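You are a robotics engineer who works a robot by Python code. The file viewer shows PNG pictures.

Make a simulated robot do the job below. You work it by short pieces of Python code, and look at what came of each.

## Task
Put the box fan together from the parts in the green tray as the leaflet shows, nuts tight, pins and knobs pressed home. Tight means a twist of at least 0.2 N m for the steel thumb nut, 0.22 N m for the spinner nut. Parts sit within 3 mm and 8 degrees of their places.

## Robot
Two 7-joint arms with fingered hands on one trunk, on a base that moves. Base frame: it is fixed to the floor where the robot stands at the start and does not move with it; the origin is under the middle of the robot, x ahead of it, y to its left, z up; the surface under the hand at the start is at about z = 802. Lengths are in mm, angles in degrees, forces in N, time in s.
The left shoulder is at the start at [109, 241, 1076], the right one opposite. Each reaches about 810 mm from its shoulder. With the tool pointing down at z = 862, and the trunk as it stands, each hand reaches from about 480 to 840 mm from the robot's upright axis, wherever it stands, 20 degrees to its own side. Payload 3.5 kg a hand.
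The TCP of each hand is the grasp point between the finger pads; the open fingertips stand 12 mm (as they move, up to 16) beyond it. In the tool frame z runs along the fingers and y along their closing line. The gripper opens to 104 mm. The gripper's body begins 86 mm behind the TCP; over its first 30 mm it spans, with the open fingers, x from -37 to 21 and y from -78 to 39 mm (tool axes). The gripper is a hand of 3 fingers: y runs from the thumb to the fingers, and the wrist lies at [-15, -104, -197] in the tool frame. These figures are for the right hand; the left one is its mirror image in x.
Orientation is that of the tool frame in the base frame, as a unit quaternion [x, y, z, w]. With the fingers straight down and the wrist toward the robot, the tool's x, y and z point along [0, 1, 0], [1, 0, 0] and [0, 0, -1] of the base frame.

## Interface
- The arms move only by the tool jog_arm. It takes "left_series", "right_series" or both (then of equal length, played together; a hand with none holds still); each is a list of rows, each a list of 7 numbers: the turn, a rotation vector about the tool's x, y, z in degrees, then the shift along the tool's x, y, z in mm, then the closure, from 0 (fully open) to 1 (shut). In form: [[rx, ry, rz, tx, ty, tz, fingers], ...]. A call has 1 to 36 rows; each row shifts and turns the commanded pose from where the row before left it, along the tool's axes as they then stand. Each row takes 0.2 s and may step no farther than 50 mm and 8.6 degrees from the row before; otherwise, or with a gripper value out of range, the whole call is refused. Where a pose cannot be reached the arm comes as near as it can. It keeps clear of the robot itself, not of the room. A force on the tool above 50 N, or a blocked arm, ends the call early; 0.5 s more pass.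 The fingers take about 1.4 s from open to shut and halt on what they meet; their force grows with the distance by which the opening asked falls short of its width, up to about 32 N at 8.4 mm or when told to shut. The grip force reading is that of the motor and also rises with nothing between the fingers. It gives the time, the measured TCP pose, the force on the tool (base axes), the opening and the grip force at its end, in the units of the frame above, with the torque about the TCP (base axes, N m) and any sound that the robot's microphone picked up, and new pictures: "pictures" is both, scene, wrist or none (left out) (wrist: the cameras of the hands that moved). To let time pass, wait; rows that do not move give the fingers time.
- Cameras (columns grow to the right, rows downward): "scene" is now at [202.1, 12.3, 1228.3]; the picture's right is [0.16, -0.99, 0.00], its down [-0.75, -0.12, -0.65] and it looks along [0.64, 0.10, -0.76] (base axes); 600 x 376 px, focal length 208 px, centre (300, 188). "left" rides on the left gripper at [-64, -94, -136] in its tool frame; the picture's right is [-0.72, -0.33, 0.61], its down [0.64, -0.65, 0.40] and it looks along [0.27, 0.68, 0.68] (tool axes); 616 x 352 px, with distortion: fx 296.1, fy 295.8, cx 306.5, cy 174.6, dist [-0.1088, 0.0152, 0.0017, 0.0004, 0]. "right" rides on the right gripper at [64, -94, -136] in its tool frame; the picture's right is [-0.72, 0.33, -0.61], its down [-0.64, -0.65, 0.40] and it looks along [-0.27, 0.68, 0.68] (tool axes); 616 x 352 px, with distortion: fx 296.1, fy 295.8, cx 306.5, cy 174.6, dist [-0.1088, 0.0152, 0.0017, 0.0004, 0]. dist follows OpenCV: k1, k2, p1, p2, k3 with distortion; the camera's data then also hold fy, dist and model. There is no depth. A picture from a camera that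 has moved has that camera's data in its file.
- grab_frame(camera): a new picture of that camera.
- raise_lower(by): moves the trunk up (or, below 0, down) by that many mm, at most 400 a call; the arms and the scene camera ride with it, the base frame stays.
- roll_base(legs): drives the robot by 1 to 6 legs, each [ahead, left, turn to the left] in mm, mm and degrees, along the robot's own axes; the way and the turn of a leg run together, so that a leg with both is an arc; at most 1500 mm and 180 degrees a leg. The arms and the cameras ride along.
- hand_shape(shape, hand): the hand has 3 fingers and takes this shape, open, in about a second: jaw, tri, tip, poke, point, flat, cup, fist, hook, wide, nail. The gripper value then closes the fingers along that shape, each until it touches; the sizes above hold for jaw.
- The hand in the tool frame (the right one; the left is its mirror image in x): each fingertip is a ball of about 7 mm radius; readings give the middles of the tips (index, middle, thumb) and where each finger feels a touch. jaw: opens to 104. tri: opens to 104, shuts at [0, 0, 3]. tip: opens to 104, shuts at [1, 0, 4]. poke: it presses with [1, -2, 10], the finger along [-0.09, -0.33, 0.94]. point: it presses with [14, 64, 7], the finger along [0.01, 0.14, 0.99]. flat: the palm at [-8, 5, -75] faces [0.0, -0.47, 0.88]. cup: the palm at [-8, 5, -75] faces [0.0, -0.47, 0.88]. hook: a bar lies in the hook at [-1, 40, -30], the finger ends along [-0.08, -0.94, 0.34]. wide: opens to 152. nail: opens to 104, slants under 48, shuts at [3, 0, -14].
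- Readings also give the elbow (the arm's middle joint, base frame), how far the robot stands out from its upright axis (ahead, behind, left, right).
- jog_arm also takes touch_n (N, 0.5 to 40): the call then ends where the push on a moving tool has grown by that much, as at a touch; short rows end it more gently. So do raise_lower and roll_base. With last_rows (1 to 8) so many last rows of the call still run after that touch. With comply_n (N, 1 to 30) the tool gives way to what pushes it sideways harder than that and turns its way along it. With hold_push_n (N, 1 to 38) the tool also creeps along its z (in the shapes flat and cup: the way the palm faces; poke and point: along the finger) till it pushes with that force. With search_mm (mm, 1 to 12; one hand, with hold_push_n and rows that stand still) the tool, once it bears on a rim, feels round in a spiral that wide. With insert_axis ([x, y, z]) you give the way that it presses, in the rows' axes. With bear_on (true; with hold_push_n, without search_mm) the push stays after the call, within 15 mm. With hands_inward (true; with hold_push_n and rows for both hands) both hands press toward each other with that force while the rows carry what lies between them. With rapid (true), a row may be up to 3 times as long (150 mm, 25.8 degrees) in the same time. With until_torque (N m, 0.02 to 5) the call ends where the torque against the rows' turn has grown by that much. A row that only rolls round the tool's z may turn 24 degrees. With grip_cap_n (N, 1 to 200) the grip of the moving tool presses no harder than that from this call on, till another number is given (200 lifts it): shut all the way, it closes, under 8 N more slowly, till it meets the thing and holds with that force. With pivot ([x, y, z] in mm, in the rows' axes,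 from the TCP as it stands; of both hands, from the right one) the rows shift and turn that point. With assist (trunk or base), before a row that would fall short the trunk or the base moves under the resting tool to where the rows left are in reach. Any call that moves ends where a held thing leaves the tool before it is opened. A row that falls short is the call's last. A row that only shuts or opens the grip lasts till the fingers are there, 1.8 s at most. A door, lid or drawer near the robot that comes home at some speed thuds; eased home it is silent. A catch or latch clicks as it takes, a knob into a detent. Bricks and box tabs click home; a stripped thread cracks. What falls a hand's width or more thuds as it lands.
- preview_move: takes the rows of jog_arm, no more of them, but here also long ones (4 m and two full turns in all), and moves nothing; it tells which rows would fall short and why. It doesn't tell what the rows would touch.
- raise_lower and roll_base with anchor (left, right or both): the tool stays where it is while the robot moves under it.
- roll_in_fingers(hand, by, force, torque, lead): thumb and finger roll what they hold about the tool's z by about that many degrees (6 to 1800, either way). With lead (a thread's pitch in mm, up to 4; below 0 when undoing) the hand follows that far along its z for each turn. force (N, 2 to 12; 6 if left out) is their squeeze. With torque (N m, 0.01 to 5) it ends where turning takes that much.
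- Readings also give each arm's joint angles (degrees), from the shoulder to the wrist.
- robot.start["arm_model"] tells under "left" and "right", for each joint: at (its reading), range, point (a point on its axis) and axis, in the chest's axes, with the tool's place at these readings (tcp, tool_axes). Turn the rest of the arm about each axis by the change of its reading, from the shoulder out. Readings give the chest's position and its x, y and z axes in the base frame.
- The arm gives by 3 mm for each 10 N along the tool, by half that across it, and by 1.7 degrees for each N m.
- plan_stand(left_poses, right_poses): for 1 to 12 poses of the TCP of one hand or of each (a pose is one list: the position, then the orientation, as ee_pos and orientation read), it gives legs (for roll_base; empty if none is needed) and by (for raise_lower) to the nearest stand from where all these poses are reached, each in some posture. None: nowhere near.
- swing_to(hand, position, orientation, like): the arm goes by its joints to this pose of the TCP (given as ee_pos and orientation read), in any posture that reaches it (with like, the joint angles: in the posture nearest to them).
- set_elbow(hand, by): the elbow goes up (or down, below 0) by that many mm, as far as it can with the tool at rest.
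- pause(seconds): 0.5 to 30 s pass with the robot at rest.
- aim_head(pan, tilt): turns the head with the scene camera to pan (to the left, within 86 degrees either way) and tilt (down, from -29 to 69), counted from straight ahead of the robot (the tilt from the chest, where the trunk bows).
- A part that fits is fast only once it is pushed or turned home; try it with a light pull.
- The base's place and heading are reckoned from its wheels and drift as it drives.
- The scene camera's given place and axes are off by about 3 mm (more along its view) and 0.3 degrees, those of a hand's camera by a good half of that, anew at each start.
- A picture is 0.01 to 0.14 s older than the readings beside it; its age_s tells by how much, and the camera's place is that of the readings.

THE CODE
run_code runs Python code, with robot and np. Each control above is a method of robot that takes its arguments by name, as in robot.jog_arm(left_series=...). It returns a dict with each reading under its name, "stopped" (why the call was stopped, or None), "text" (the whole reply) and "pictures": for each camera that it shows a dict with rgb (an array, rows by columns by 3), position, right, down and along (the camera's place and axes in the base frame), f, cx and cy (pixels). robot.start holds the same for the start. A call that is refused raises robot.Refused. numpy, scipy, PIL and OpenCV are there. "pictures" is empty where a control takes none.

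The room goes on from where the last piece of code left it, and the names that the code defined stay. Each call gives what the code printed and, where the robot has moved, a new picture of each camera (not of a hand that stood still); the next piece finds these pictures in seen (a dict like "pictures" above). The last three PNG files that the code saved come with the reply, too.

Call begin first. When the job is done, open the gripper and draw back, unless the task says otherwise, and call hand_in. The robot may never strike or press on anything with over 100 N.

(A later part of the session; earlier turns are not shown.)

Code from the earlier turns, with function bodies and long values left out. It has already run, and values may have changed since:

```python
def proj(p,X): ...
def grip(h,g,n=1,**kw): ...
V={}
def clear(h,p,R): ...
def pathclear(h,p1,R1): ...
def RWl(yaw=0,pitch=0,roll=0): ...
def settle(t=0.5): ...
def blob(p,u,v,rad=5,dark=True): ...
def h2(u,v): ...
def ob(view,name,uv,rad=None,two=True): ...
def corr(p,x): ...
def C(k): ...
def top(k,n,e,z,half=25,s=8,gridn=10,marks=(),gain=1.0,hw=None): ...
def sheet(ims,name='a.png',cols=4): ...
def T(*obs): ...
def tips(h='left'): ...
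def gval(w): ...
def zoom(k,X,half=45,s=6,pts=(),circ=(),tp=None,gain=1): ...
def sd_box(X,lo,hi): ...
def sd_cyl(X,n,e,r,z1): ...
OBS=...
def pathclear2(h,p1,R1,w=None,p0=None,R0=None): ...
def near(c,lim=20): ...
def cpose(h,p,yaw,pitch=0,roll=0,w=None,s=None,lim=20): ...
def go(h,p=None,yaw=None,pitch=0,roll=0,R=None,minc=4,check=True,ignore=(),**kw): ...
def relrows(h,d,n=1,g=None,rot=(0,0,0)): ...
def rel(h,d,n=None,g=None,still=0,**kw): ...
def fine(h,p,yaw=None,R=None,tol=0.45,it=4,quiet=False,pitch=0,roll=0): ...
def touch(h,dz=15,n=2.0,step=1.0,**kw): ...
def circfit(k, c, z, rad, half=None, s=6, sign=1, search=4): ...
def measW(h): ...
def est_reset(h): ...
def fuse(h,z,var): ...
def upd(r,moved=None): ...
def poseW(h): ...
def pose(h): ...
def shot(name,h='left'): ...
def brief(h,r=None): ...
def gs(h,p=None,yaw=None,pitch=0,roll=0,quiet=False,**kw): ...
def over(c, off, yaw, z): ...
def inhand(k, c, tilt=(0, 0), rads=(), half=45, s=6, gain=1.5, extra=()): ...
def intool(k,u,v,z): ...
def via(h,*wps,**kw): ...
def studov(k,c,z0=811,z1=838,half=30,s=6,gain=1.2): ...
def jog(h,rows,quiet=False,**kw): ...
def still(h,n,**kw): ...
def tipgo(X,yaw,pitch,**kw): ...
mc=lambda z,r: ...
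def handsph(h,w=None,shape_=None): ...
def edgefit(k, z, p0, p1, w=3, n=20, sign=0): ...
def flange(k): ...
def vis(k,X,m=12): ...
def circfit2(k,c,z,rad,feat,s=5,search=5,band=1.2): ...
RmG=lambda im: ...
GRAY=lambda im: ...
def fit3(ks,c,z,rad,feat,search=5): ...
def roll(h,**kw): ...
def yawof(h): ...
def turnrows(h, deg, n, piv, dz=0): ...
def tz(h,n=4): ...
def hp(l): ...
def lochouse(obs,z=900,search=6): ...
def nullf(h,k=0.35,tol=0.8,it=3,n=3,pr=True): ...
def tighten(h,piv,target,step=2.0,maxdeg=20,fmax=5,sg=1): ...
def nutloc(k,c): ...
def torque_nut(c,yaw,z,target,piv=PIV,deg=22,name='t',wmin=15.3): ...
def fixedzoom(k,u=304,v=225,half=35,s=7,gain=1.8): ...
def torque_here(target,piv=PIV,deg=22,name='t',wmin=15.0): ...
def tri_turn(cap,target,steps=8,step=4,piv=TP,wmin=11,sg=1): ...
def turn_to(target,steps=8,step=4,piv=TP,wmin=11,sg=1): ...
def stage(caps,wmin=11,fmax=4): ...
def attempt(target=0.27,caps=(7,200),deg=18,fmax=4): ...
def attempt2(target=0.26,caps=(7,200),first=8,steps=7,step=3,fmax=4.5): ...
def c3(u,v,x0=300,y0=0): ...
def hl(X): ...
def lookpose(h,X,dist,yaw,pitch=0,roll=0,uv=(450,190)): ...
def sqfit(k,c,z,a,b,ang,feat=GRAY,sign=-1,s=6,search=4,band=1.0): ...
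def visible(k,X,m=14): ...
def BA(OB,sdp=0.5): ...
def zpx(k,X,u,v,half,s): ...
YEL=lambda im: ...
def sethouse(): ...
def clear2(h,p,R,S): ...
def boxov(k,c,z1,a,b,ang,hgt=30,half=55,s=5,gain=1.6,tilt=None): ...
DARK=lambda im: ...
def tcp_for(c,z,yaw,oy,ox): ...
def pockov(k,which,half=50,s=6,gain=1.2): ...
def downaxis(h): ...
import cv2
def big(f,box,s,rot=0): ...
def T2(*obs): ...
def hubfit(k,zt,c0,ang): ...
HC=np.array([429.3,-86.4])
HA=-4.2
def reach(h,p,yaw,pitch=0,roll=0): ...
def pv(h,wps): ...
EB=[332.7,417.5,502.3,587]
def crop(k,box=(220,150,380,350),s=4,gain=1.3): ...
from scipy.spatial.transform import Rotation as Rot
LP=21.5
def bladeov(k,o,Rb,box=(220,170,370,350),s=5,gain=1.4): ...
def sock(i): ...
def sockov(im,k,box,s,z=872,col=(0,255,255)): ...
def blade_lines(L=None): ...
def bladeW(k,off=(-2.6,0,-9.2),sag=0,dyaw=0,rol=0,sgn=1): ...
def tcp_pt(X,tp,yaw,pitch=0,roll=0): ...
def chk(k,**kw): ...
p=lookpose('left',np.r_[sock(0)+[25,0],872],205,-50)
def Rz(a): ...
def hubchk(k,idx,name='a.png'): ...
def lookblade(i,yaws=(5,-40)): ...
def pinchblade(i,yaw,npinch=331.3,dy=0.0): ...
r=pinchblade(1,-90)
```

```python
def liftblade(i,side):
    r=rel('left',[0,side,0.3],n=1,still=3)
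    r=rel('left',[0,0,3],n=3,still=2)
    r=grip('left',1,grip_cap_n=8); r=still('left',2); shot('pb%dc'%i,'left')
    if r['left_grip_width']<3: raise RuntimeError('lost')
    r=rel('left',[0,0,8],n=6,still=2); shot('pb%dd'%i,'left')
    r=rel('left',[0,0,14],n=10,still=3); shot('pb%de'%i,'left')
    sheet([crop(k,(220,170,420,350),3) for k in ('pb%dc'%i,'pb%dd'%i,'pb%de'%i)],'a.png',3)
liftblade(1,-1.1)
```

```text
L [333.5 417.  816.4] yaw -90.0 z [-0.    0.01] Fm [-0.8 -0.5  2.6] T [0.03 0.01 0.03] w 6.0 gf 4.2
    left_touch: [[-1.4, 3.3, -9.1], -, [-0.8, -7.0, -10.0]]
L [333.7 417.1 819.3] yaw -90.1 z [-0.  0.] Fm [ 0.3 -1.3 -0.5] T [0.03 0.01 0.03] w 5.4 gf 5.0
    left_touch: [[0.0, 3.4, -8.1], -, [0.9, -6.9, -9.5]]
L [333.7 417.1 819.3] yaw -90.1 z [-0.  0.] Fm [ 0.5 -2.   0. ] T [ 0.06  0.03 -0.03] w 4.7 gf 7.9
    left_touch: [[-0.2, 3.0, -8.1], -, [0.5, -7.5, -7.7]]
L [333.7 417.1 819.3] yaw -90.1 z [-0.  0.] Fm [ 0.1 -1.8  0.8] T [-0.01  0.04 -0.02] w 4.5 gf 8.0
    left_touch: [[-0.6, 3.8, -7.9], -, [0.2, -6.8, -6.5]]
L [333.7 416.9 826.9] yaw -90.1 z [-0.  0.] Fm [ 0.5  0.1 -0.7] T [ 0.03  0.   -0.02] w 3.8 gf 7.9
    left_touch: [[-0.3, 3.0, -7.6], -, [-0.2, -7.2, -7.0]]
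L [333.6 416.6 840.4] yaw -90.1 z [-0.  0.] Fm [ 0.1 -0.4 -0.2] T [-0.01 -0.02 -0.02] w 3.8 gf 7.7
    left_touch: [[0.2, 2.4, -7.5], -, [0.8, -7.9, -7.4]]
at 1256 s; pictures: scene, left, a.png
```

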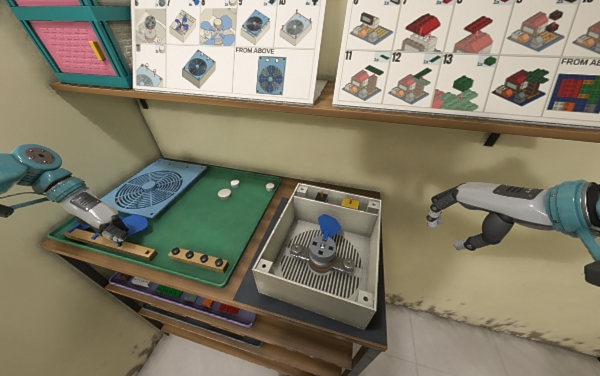

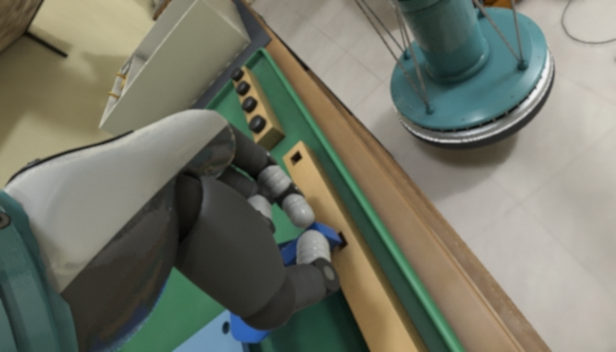

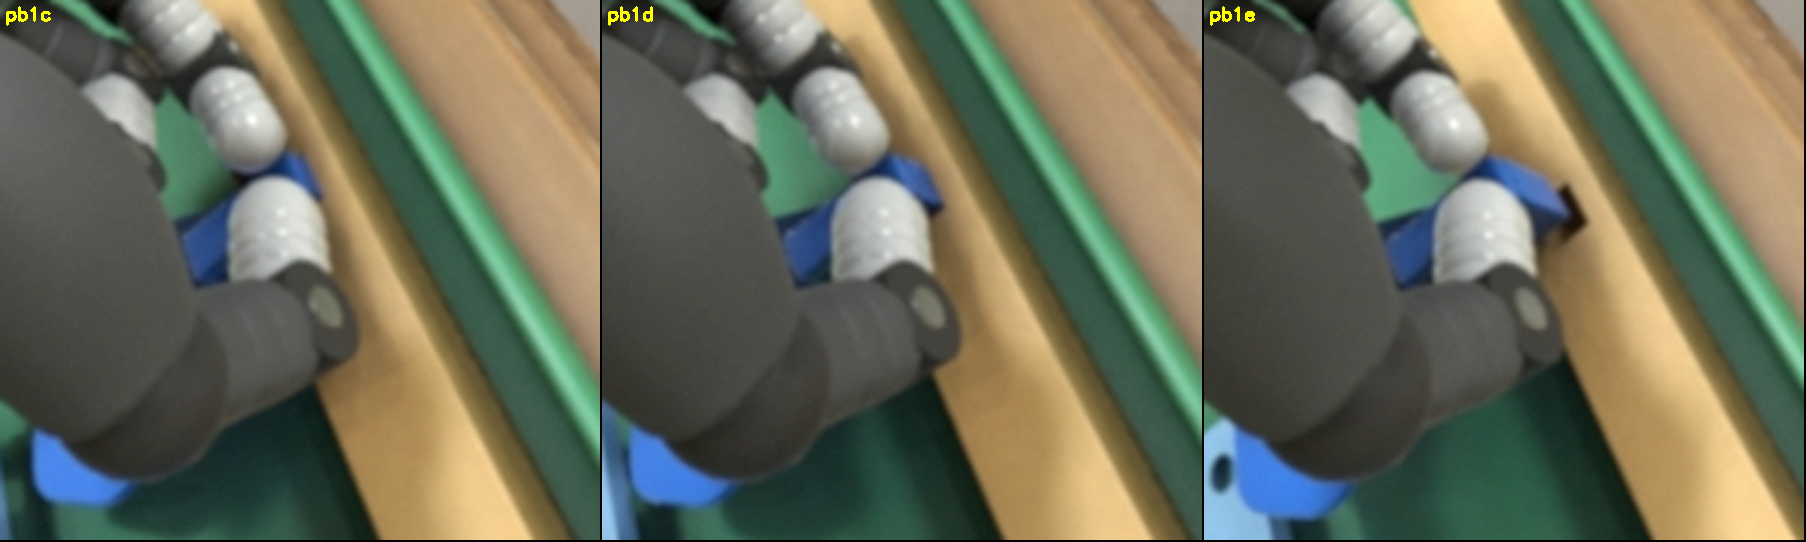

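```python
OBS.pop('pad1',None)
r=rel('left',[0,0,40],n=5)
via('left',([350,380,935],-80,0,0),([410,120,940],-30,0,0),([430,-45,938],-6,0,0))
p=tcp_pt(np.r_[sock(1),921],(-3.5,-2,12.4),-6); gs('left',p,-6,quiet=True)
p[2]=899; gs('left',p,-6)
shot('k21','left')
def variants(k,vs,box=(220,190,380,350),s=4):
    ims=[]
    for kw in vs:
        im=bladeov(k,*bladeW(k,**kw),box=box,s=s,gain=1.6); cv2.putText(im,str(kw),(5,45),0,0.5,(255,0,0),1); ims.append(im)
    sheet(ims,'b.png',3)
chk('k21',off=(-1.8,-2,-9),sag=3,dyaw=2)
```

```text
L [334.  416.3 880.3] yaw -90.0 z [-0.01  0.  ] F [-0.9  0.9  0.2] T [ 0.02 -0.03  0.02] w 3.8 gf 7.8
    left_touch: [[0.7, 2.5, -7.6], -, [1.1, -7.9, -7.3]]
L [429.5 -46.1 937.7] yaw -6.3 z [-0. -0.] Fm [-0.3  0.5  0. ] T [-0.01 -0.   -0.01] w 4.1 gf 8.2
    left_touch: [[-1.2, 3.9, -8.0], -, [1.3, -7.0, -7.3]]
L [433.3 -63.9 898.9] yaw -5.9 z [-0. -0.] Fm [ 0.4  0.3 -0.2] T [ 0.04  0.02 -0.02] w 3.8 gf 8.4
    left_touch: [[-0.4, 3.1, -8.2], -, [1.4, -7.1, -6.9]]
at 1265 s; pictures: scene, left, a.png
```

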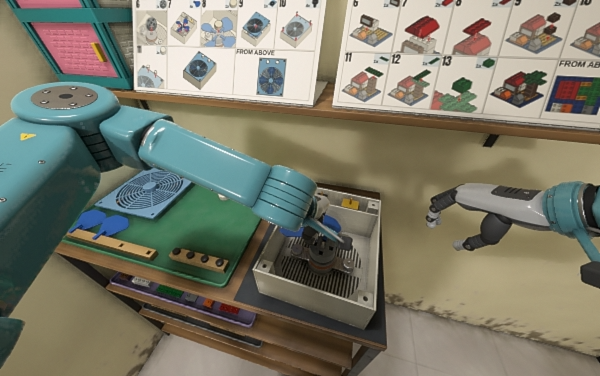

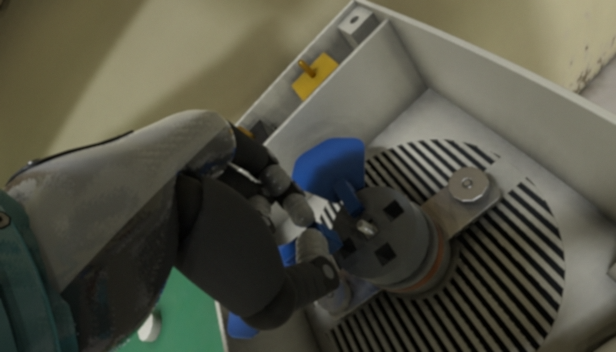

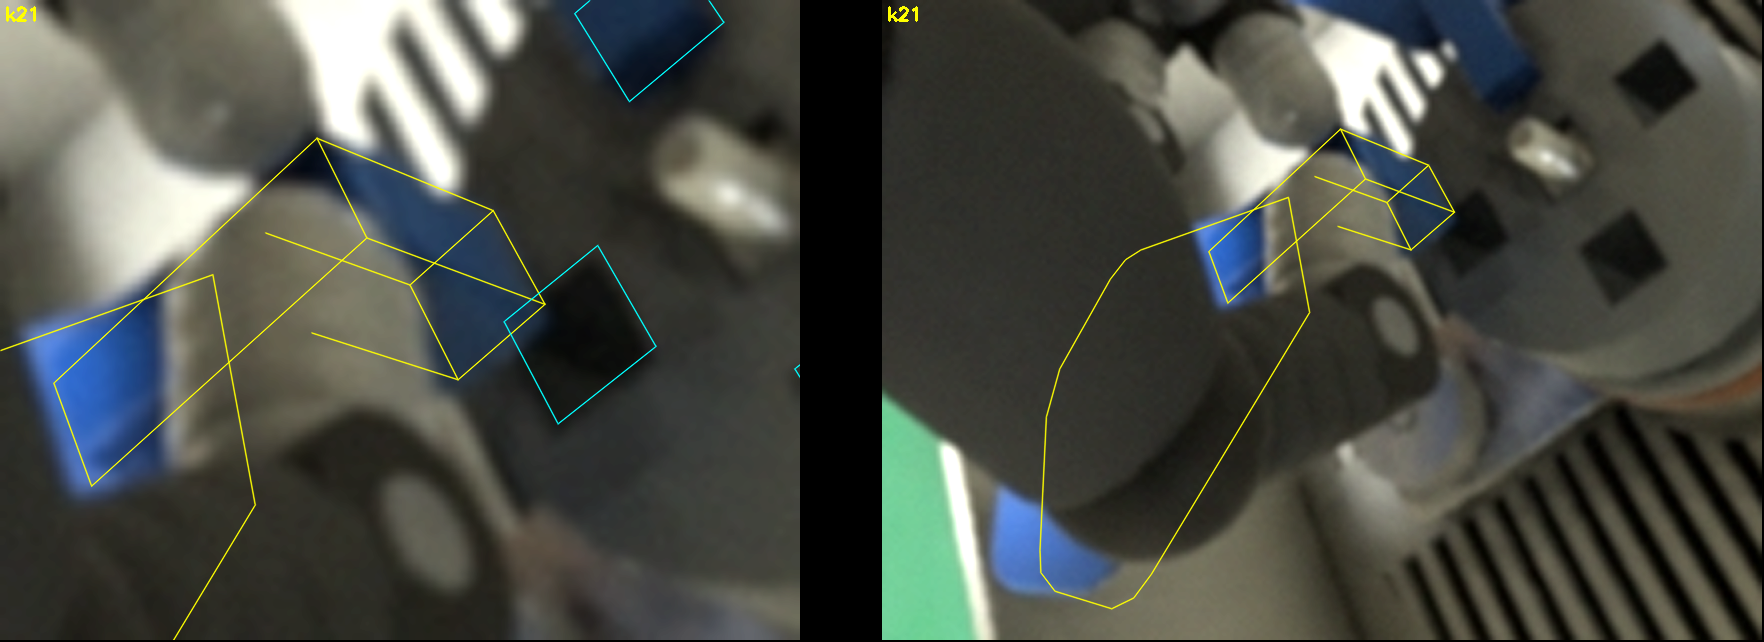

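```python
from scipy.optimize import least_squares
a_=4.65
def fitblade(k,feats,prior=(-1.8,-1.5,-9),sgn=1,sp=(1,0.7,0.7)):
    def res(x):
        o,Rb=bladeW(k,off=x[:3],sag=x[3],dyaw=x[4],rol=x[5],sgn=sgn)
        r=[(np.ravel(proj(C(k),o+Rb@np.array(P_,float)))[:2]-np.array(uv))/0.8 for P_,uv in feats]
        return np.r_[np.concatenate(r),(x[:3]-prior)/np.array(sp),x[3]/8,x[4]/3,x[5]/4]
    s=least_squares(res,np.r_[prior,0,0,0]); x=s.x
    print(np.round(x,2),np.round(s.fun,1))
    kw=dict(off=tuple(np.round(x[:3],2)),sag=round(x[3],1),dyaw=round(x[4],1),rol=round(x[5],1),sgn=sgn)
    return kw
def zp(x,y,box,s): return ((x+0.5)/s-0.5+box[0],(y+0.5)/s-0.5+box[1])
B1=(275,205)
kw2=fitblade('k21',[((-a_,a_,-LP),zp(548,318,B1,8)),((a_,a_,-LP),zp(452,392,B1,8)),((-a_,-a_,0),zp(318,145,B1,8)),((75,22,-1.9),(232.4,334.7))],prior=(-1.8,-2,-9))
chk('k21',**kw2)
```

```text
[-2.36 -2.17 -9.29 -1.33  0.73  2.43] [-1.5  1.1 -1.1  0.7  1.4 -1.4  1.1 -0.2 -0.6 -0.2 -0.4 -0.2  0.2  0.6]
at 1265 s; pictures: a.png
```

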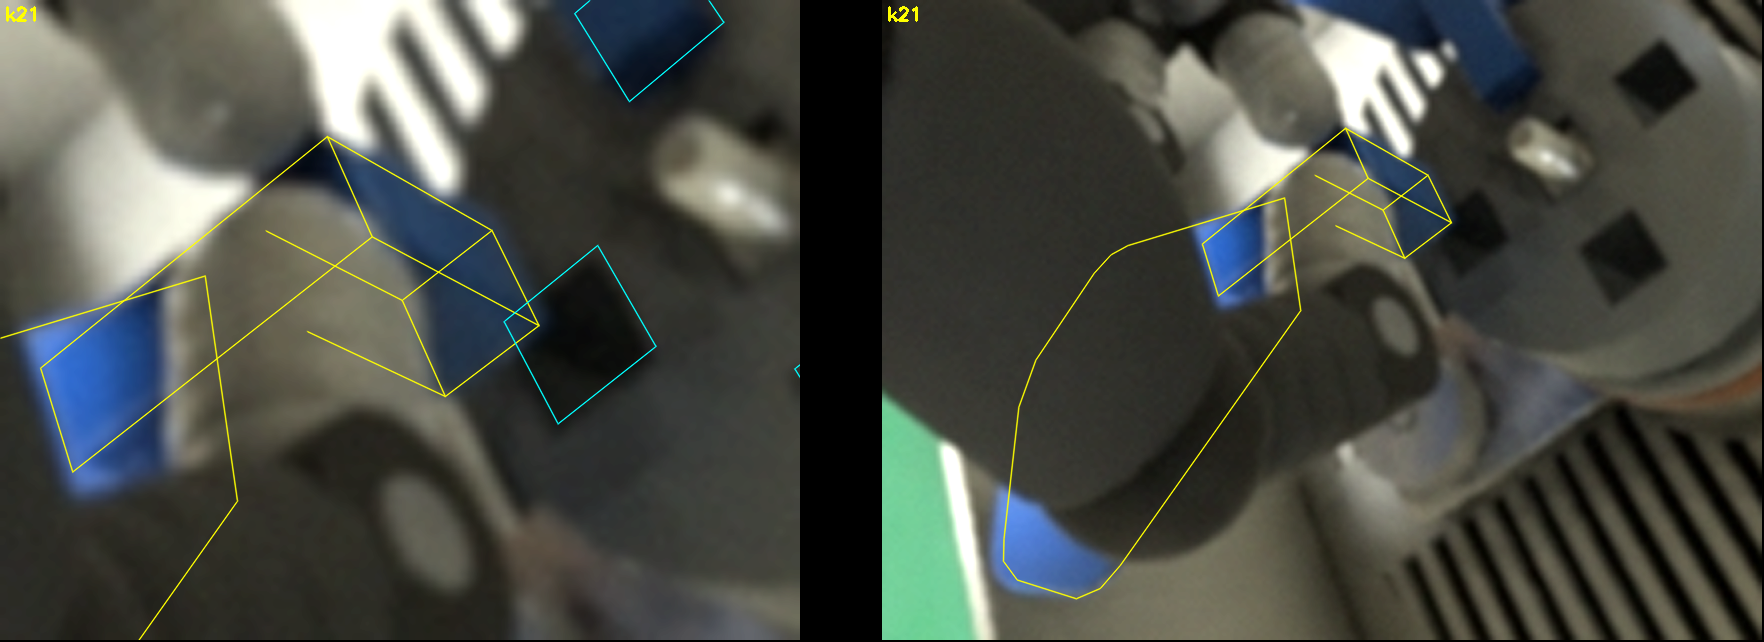

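```python
def alignblade(i,kw,zb,d=(0,0),name=None):
    sgn=kw.get('sgn',1)
    Rbt=np.diag([sgn,-sgn,-1.])@Rot.from_euler('zyx',[kw.get('dyaw',0),kw.get('sag',0),kw.get('rol',0)],degrees=True).as_matrix()
    R=Rz(HA+90*i)@Rbt.T
    tp=np.array(kw['off'])+Rbt@np.array([0,0,-LP])
    p=np.r_[sock(i)+np.array(d),zb]-R@tp
    gs('left',p+[0,0,4],R=R,ignore=('hubm',),quiet=True)
    gs('left',p,R=R,ignore=('hubm',)); print('want',p)
    if name: shot(name,'left'); chk(name,**kw)
    return p
p=alignblade(1,kw2,876,name='k22')
```

```text
L [433.6 -65.4 888.5] yaw -5.1 z [ 0.04 -0.02] Fm [0.2 0.1 0.2] T [-0.    0.01  0.01] w 3.2 gf 7.9
    left_touch: [[0.6, 1.4, -7.7], -, [0.1, -7.2, -6.1]]
want [433.43 -65.43 888.26]
at 1267 s; pictures: scene, left, a.png
```

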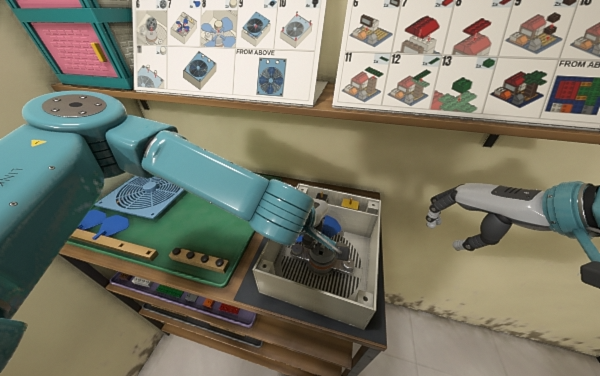

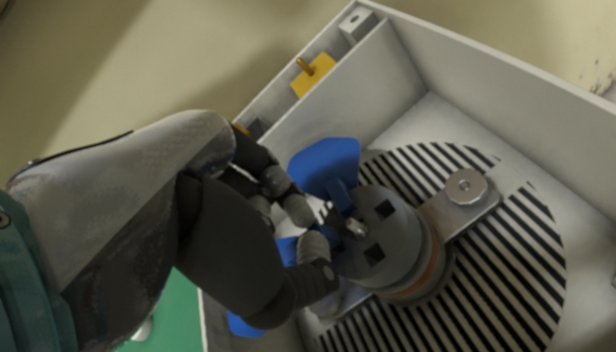

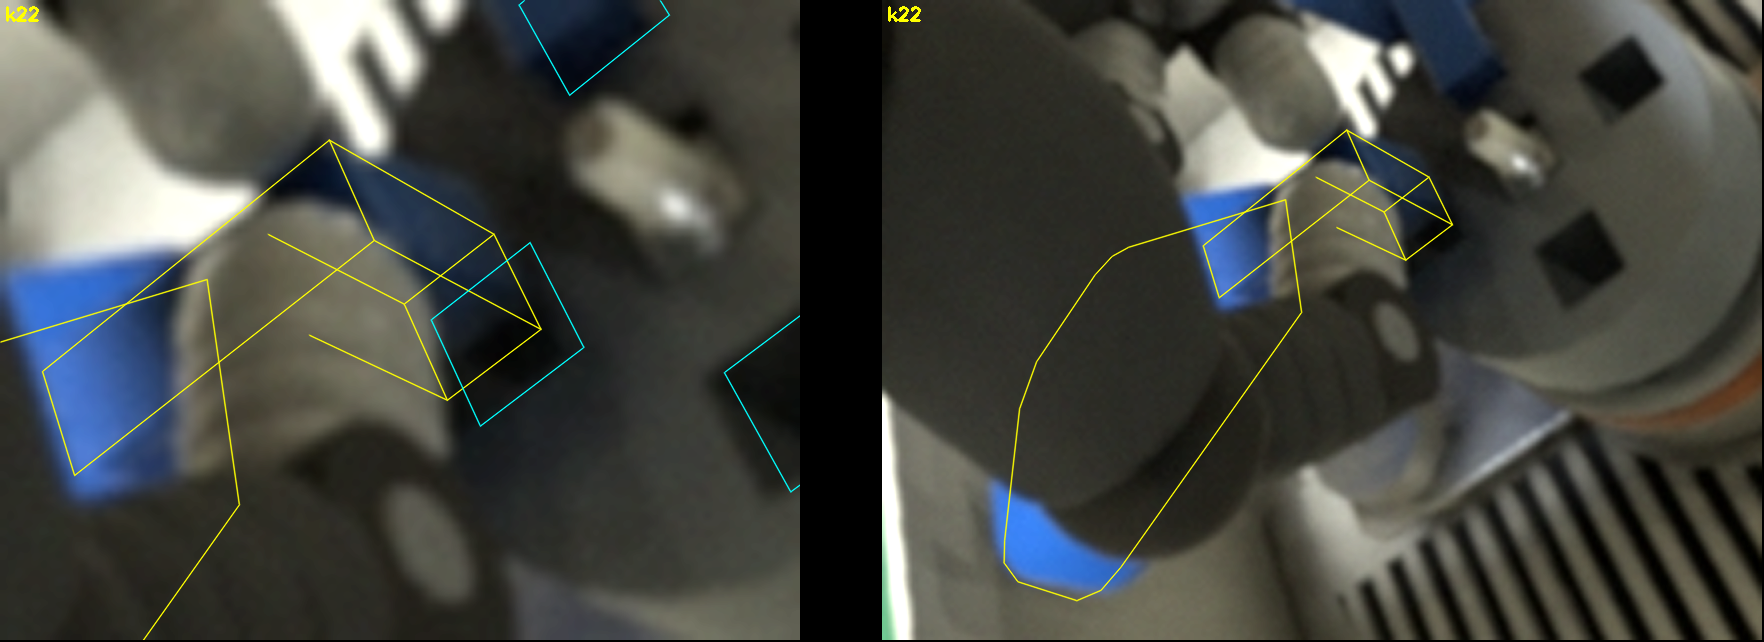

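```python
def enh(k,box,s=9,g=0.55):
    im=V[k]['rgb'][box[1]:box[3],box[0]:box[2]].astype(float)/255
    im=cv2.resize(im,None,fx=s,fy=s,interpolation=cv2.INTER_CUBIC)
    im=(np.clip(im*2.2,0,1)**g*255).astype(np.uint8).copy()
    for u in range((box[0]//10+1)*10,box[2],10):
        cv2.putText(im,str(u),(int((u-box[0]+0.5)*s)-14,12),0,0.4,(255,0,0),1)
        for v in range((box[1]//10+1)*10,box[3],10):
            cv2.drawMarker(im,(int((u-box[0]+0.5)*s),int((v-box[1]+0.5)*s)),(255,0,0),0,5)
    for v in range((box[1]//10+1)*10,box[3],10): cv2.putText(im,str(v),(0,int((v-box[1]+0.5)*s)+4),0,0.4,(255,0,0),1)
    return im
shot('k23','left')
sheet([enh('k21',(270,205,370,285)),enh('k23',(270,205,370,285))],'a.png',2)
sheet([enh('k21',(215,300,285,350),8,0.8),enh('k23',(215,300,285,350),8,0.8),enh('k5',(225,300,295,350),8,0.8)],'b.png',3)
```

```text
at 1267 s; pictures: a.png, b.png
```

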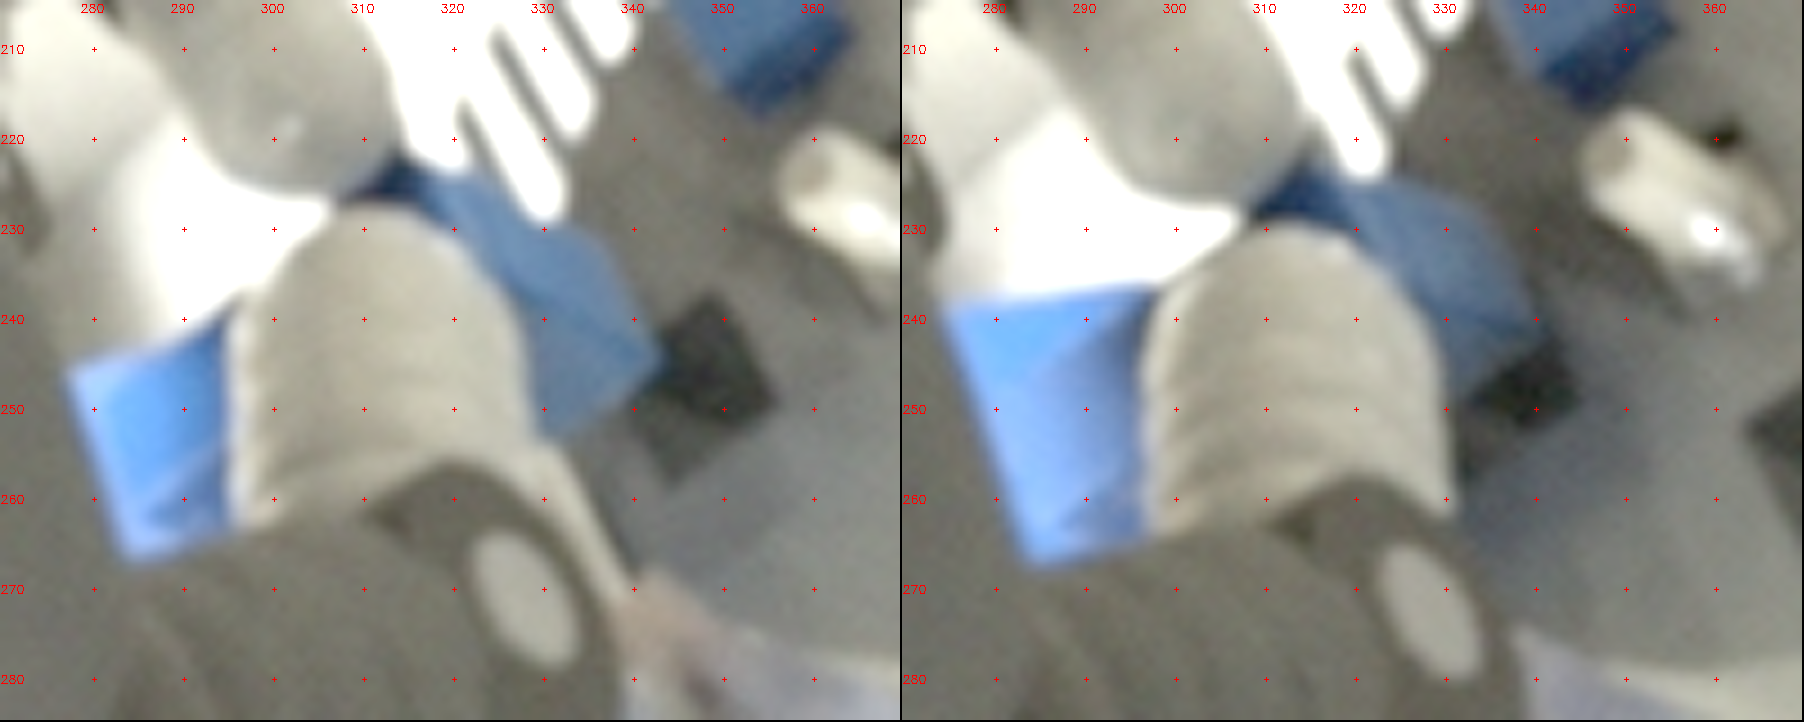

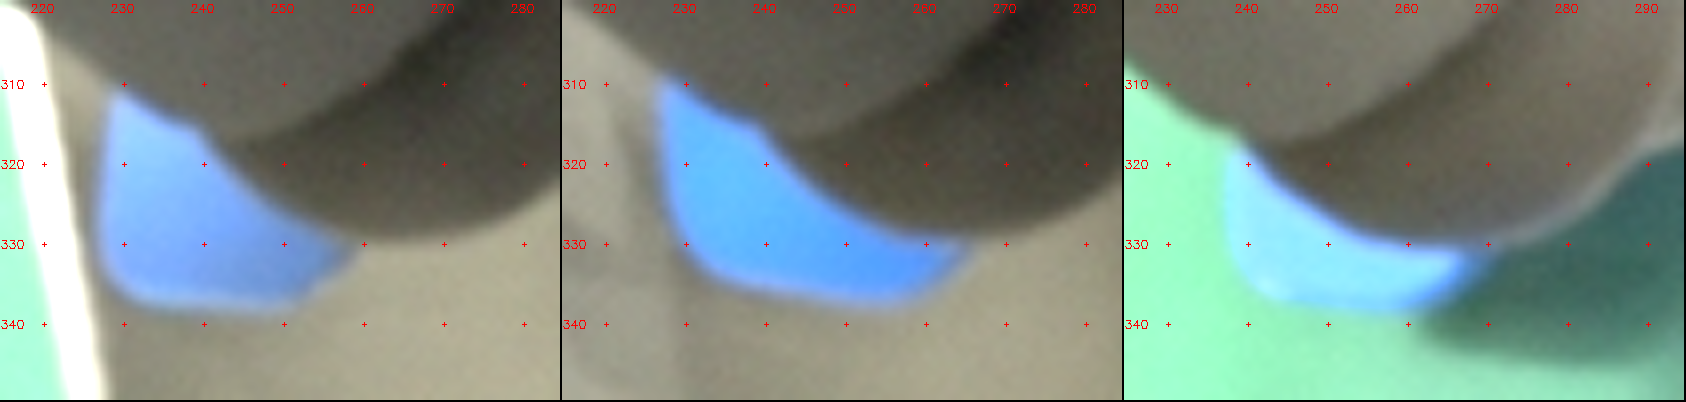

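```python
kw2=fitblade('k23',[((-a_,a_,-LP),(340.2,241)),((-a_,-a_,-LP),(333.8,228)),((-a_,-a_,0),(316,223.3)),((75,22,-1.9),(234.7,331.5)),((56,32.4,1.4),(255.3,337.7))],prior=(-2.3,-2.6,-8.8))
def huboff(k,idx):
    ds=[]
    for i in idx:
        f=sqfit(k,sock(i),872,10.4,10.4,HA,search=3); ds.append(f[0]-sock(i)); print(i,f[0]-sock(i),round(f[1],1))
    return np.mean(ds,0)
print(huboff('k23',[2,3]), huboff('k21',[2,3]))
print(V['k23']['tcp'][0],V['k22']['tcp'][0])
chk('k23',**kw2)
```

```text
[-2.62 -2.76 -9.81 -2.43 -1.45 -6.86] [-0.2  1.7 -0.5  2.3 -0.6 -1.6 -0.8  0.5  2.5 -2.2 -0.3 -0.2 -1.4 -0.3 -0.5 -1.7]
2 [0.47 1.63] 15.0
3 [0.47 1.3 ] 22.8
2 [-0.53  0.63] 14.9
3 [-0.53  0.47] 19.7
[0.47 1.47] [-0.53  0.55]
[433.72 -65.25 888.61] [433.72 -65.25 888.61]
at 1267 s; pictures: a.png
```

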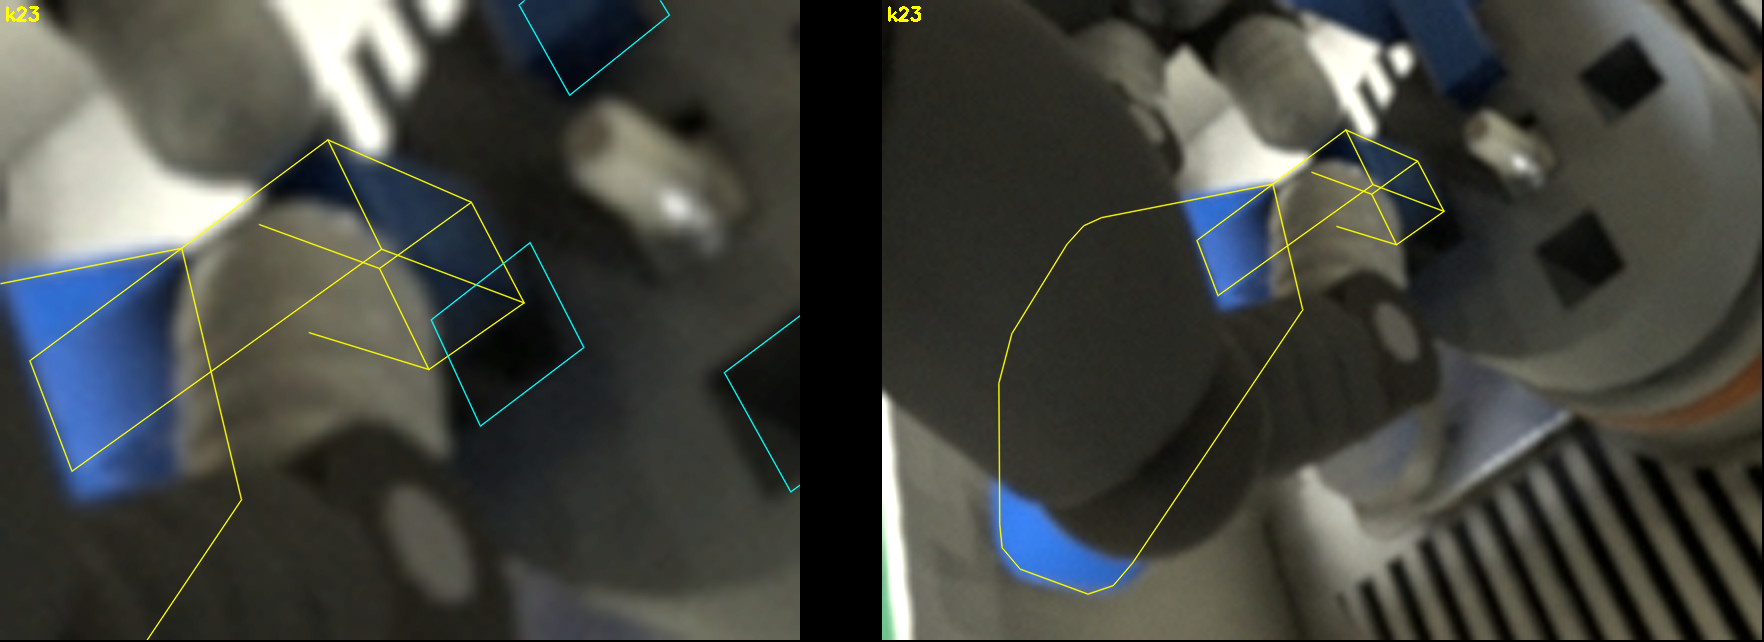

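```python
kw2=dict(off=(-2.6,-2.7,-9.5),sag=-2.0,dyaw=-0.8,rol=-9.5,sgn=1)
def slowto(p,R,n=8,**kw):
    p0,R0=poseW('left'); rv=Rot.from_matrix(R0.T@R).as_rotvec(degrees=True)
    rows=[]; Rc=R0
    for j in range(n):
        d=Rc.T@((np.array(p)-p0)/n); rows.append([*(rv/n),*d,1]); Rc=Rc@Rot.from_rotvec(rv/n,degrees=True).as_matrix()
    return jog('left',rows+[[0,0,0,0,0,0,1]]*2,**kw)
def bladetarget(i,kw,zb,d=(0,0)):
    sgn=kw.get('sgn',1)
    Rbt=np.diag([sgn,-sgn,-1.])@Rot.from_euler('zyx',[kw.get('dyaw',0),kw.get('sag',0),kw.get('rol',0)],degrees=True).as_matrix()
    R=Rz(HA+90*i)@Rbt.T
    tp=np.array(kw['off'])+Rbt@np.array([0,0,-LP])
    return np.r_[sock(i)+np.array(d),zb]-R@tp,R
p,R=bladetarget(1,kw2,875,(0.1,1.0)); print(p,R[:,2])
r=slowto(p,R,10); settle()
shot('k24','left'); chk('k24',**kw2); print(huboff('k24',[2,3]))
sheet([enh('k24',(270,205,370,285))],'b.png',1)
```

```text
[432.03 -64.16 886.6 ] [-0.17 -0.02 -0.99]
L [432.3 -64.6 886.8] yaw -3.5 z [-0.17 -0.03] Fm [-0.  -0.1 -0.6] T [-0.02  0.01  0.01] w 4.0 gf 8.1
    left_touch: [[0.3, 1.9, -8.2], -, [0.5, -8.2, -7.1]]
2 [0.47 0.3 ] 14.9
3 [0.47 0.13] 16.0
[0.47 0.22]
at 1270 s; pictures: scene, left, a.png, b.png
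```

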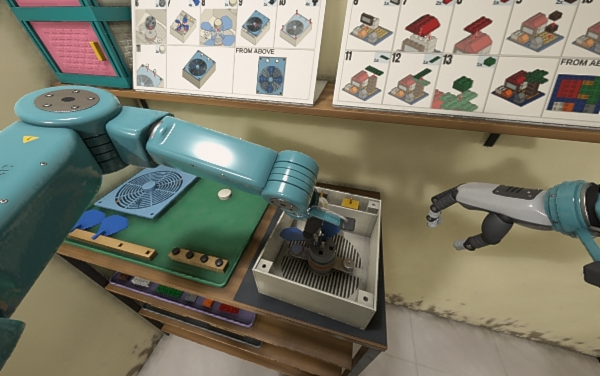

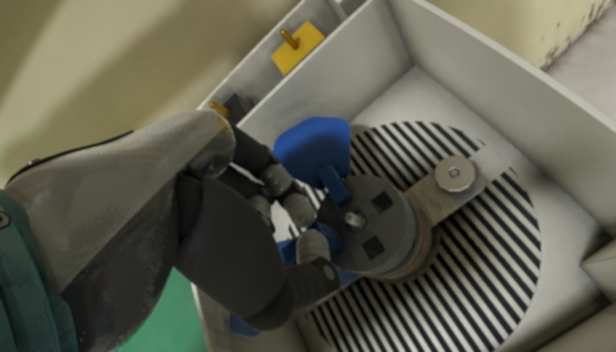

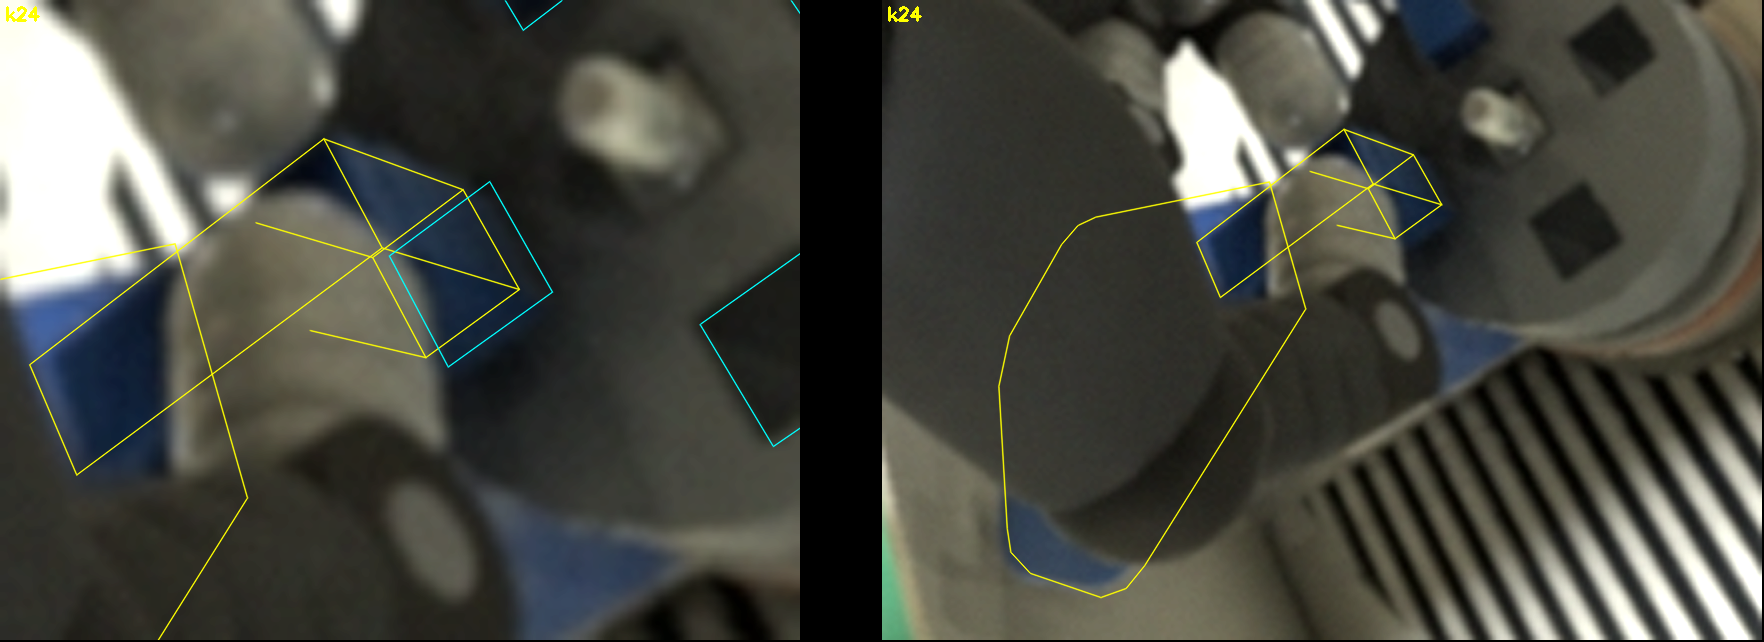

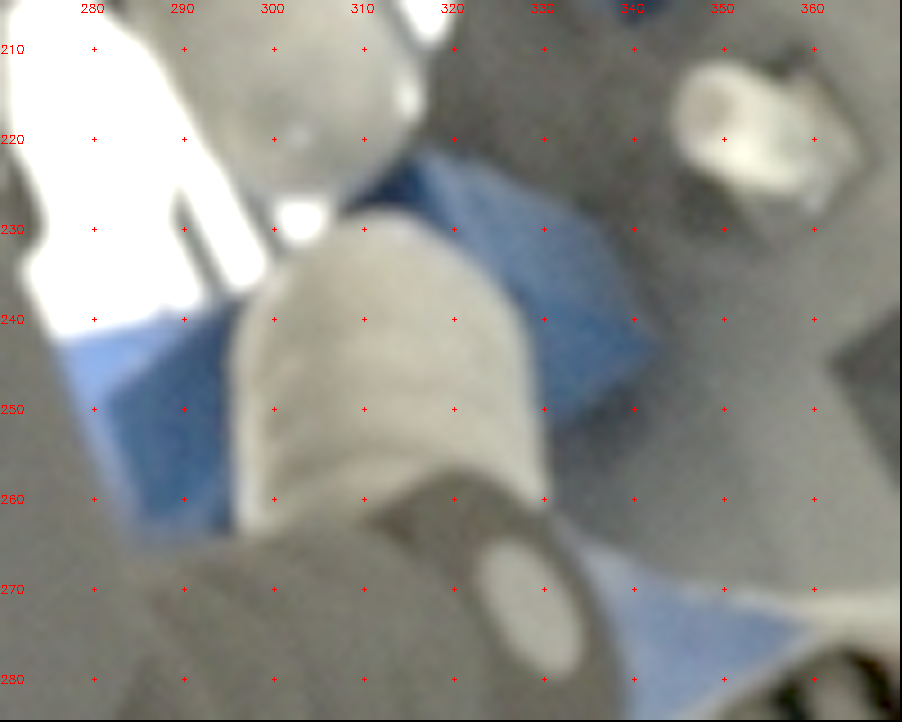

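```python
kw2=fitblade('k24',[((-a_,a_,-LP),(342.3,243.2)),((-a_,-a_,-LP),(335.3,230.2)),((a_,a_,-LP),(331.5,251.8)),((-a_,-a_,0),(315.5,222.3)),((75,22,-1.9),(235.5,332))],prior=(-2.5,-2.6,-9.3))
o,Rb=bladeW('k24',**kw2); pb=o+Rb@np.array([0,0,-LP]); print('bottom',pb,'socket',sock(1)+[0.47,0.22], Rb[:,2])
kwm=dict(kw2); 
p,R=bladetarget(1,kw2,874.5,(0.4,0.2)); print(p,R[:,2])
r=slowto(p,R,10); settle()
shot('k25','left'); chk('k25',**kw2); print(huboff('k25',[2,3]))
sheet([enh('k25',(270,205,370,285))],'b.png',1)
```

```text
[-2.91 -2.63 -9.46 -0.43 -1.13 -2.32] [-0.4  0.1  0.6  0.9 -1.5  0.   0.5 -0.8  0.7 -0.  -0.4 -0.  -0.2 -0.1 -0.4 -0.6]
bottom [428.12 -67.4  875.05] socket [431.17 -67.13] [0.13 0.02 0.99]
[433.5  -64.43 886.42] [-0.04 -0.   -1.  ]
L [433.3 -64.6 886.2] yaw -3.4 z [-0.05 -0.  ] Fm [ 0.1  0.1 -0.2] T [-0.01 -0.   -0.02] w 4.0 gf 7.9
    left_touch: [[0.8, 2.7, -8.0], -, [0.4, -8.3, -6.6]]
2 [0.8  0.97] 15.1
3 [0.97 0.63] 19.7
[0.88 0.8 ]
at 1273 s; pictures: scene, left, a.png, b.png
```

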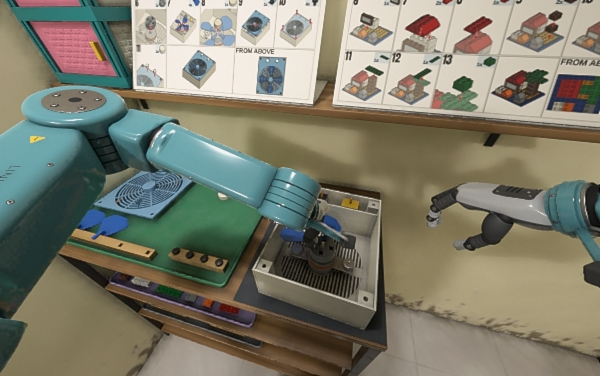

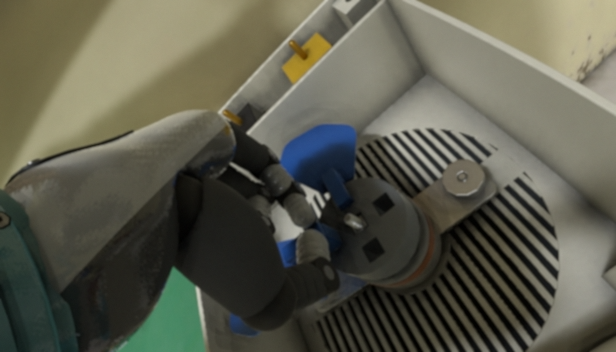

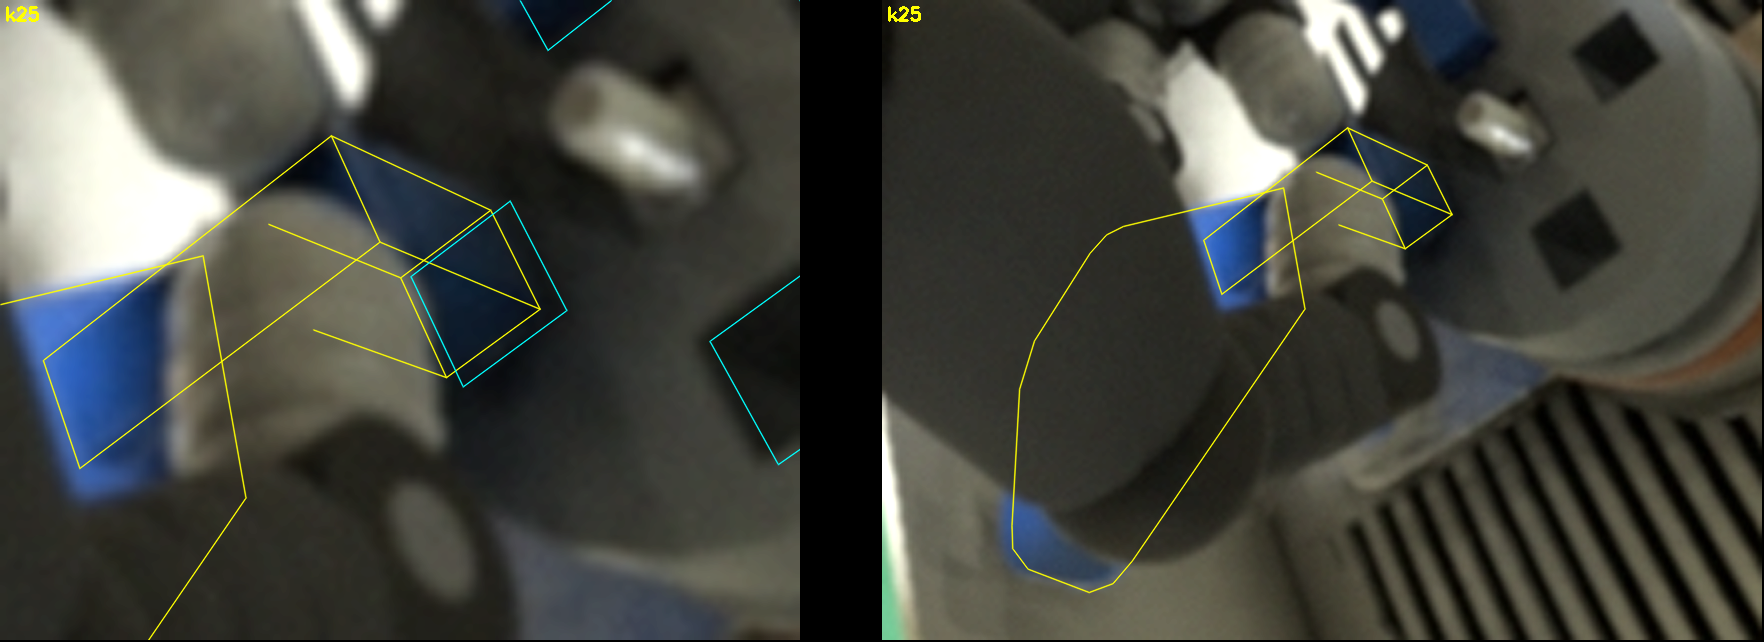

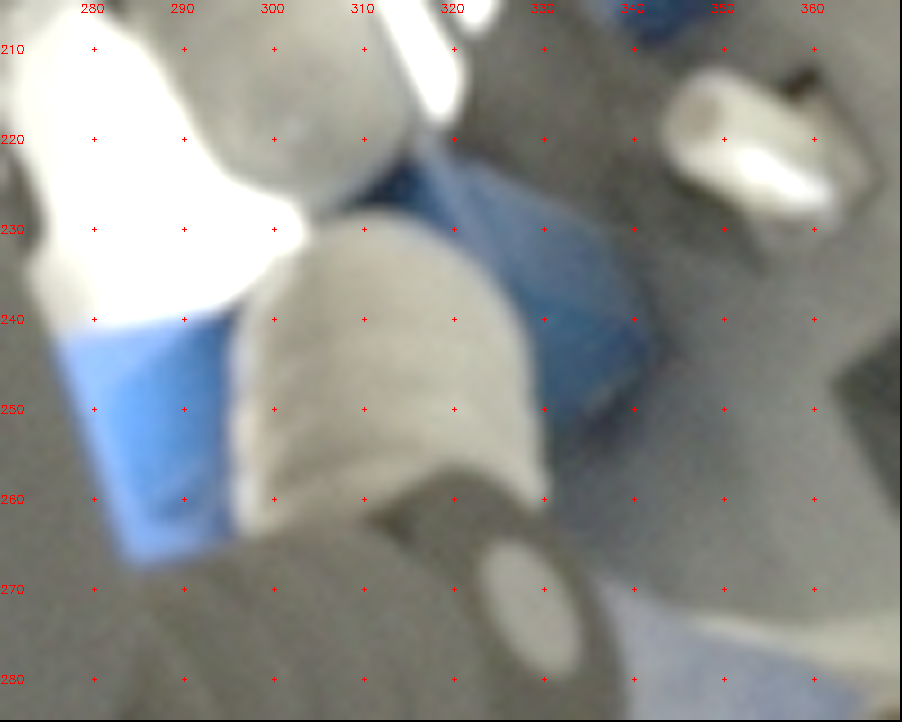

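```python
r=rel('left',[0.6,0.6,0],n=2,still=1)
r=touch('left',dz=7,n=1.0,step=0.6); print(r['stopped'])
r=still('left',3)
shot('k26','left'); chk('k26',**kw2)
sheet([enh('k26',(270,205,370,285))],'b.png',1)
```

```text
L [433.7 -63.9 886.2] yaw -3.4 z [-0.05 -0.  ] F [0.3 0.  0.1] T [-0.    0.01 -0.01] w 4.0 gf 7.6
    left_touch: [[-0.1, 2.0, -8.2], -, [1.1, -8.6, -7.3]]
L [433.8 -63.9 878.9] yaw -3.3 z [-0.05 -0.  ] F [-1.   0.6  0.4] T [-0.03 -0.   -0.03] w 3.6 gf 7.9
    left_touch: [[-0.2, 2.1, -8.0], -, [0.0, -6.9, -7.3]]
None
L [433.8 -63.9 878.9] yaw -3.4 z [-0.05 -0.  ] Fm [-0.2 -0.1 -0.1] T [ 0.01 -0.05  0.  ] w 3.4 gf 8.1
    left_touch: [[0.0, 3.1, -7.2], -, [0.3, -6.7, -7.2]]
at 1278 s; pictures: scene, left, a.png, b.png
```

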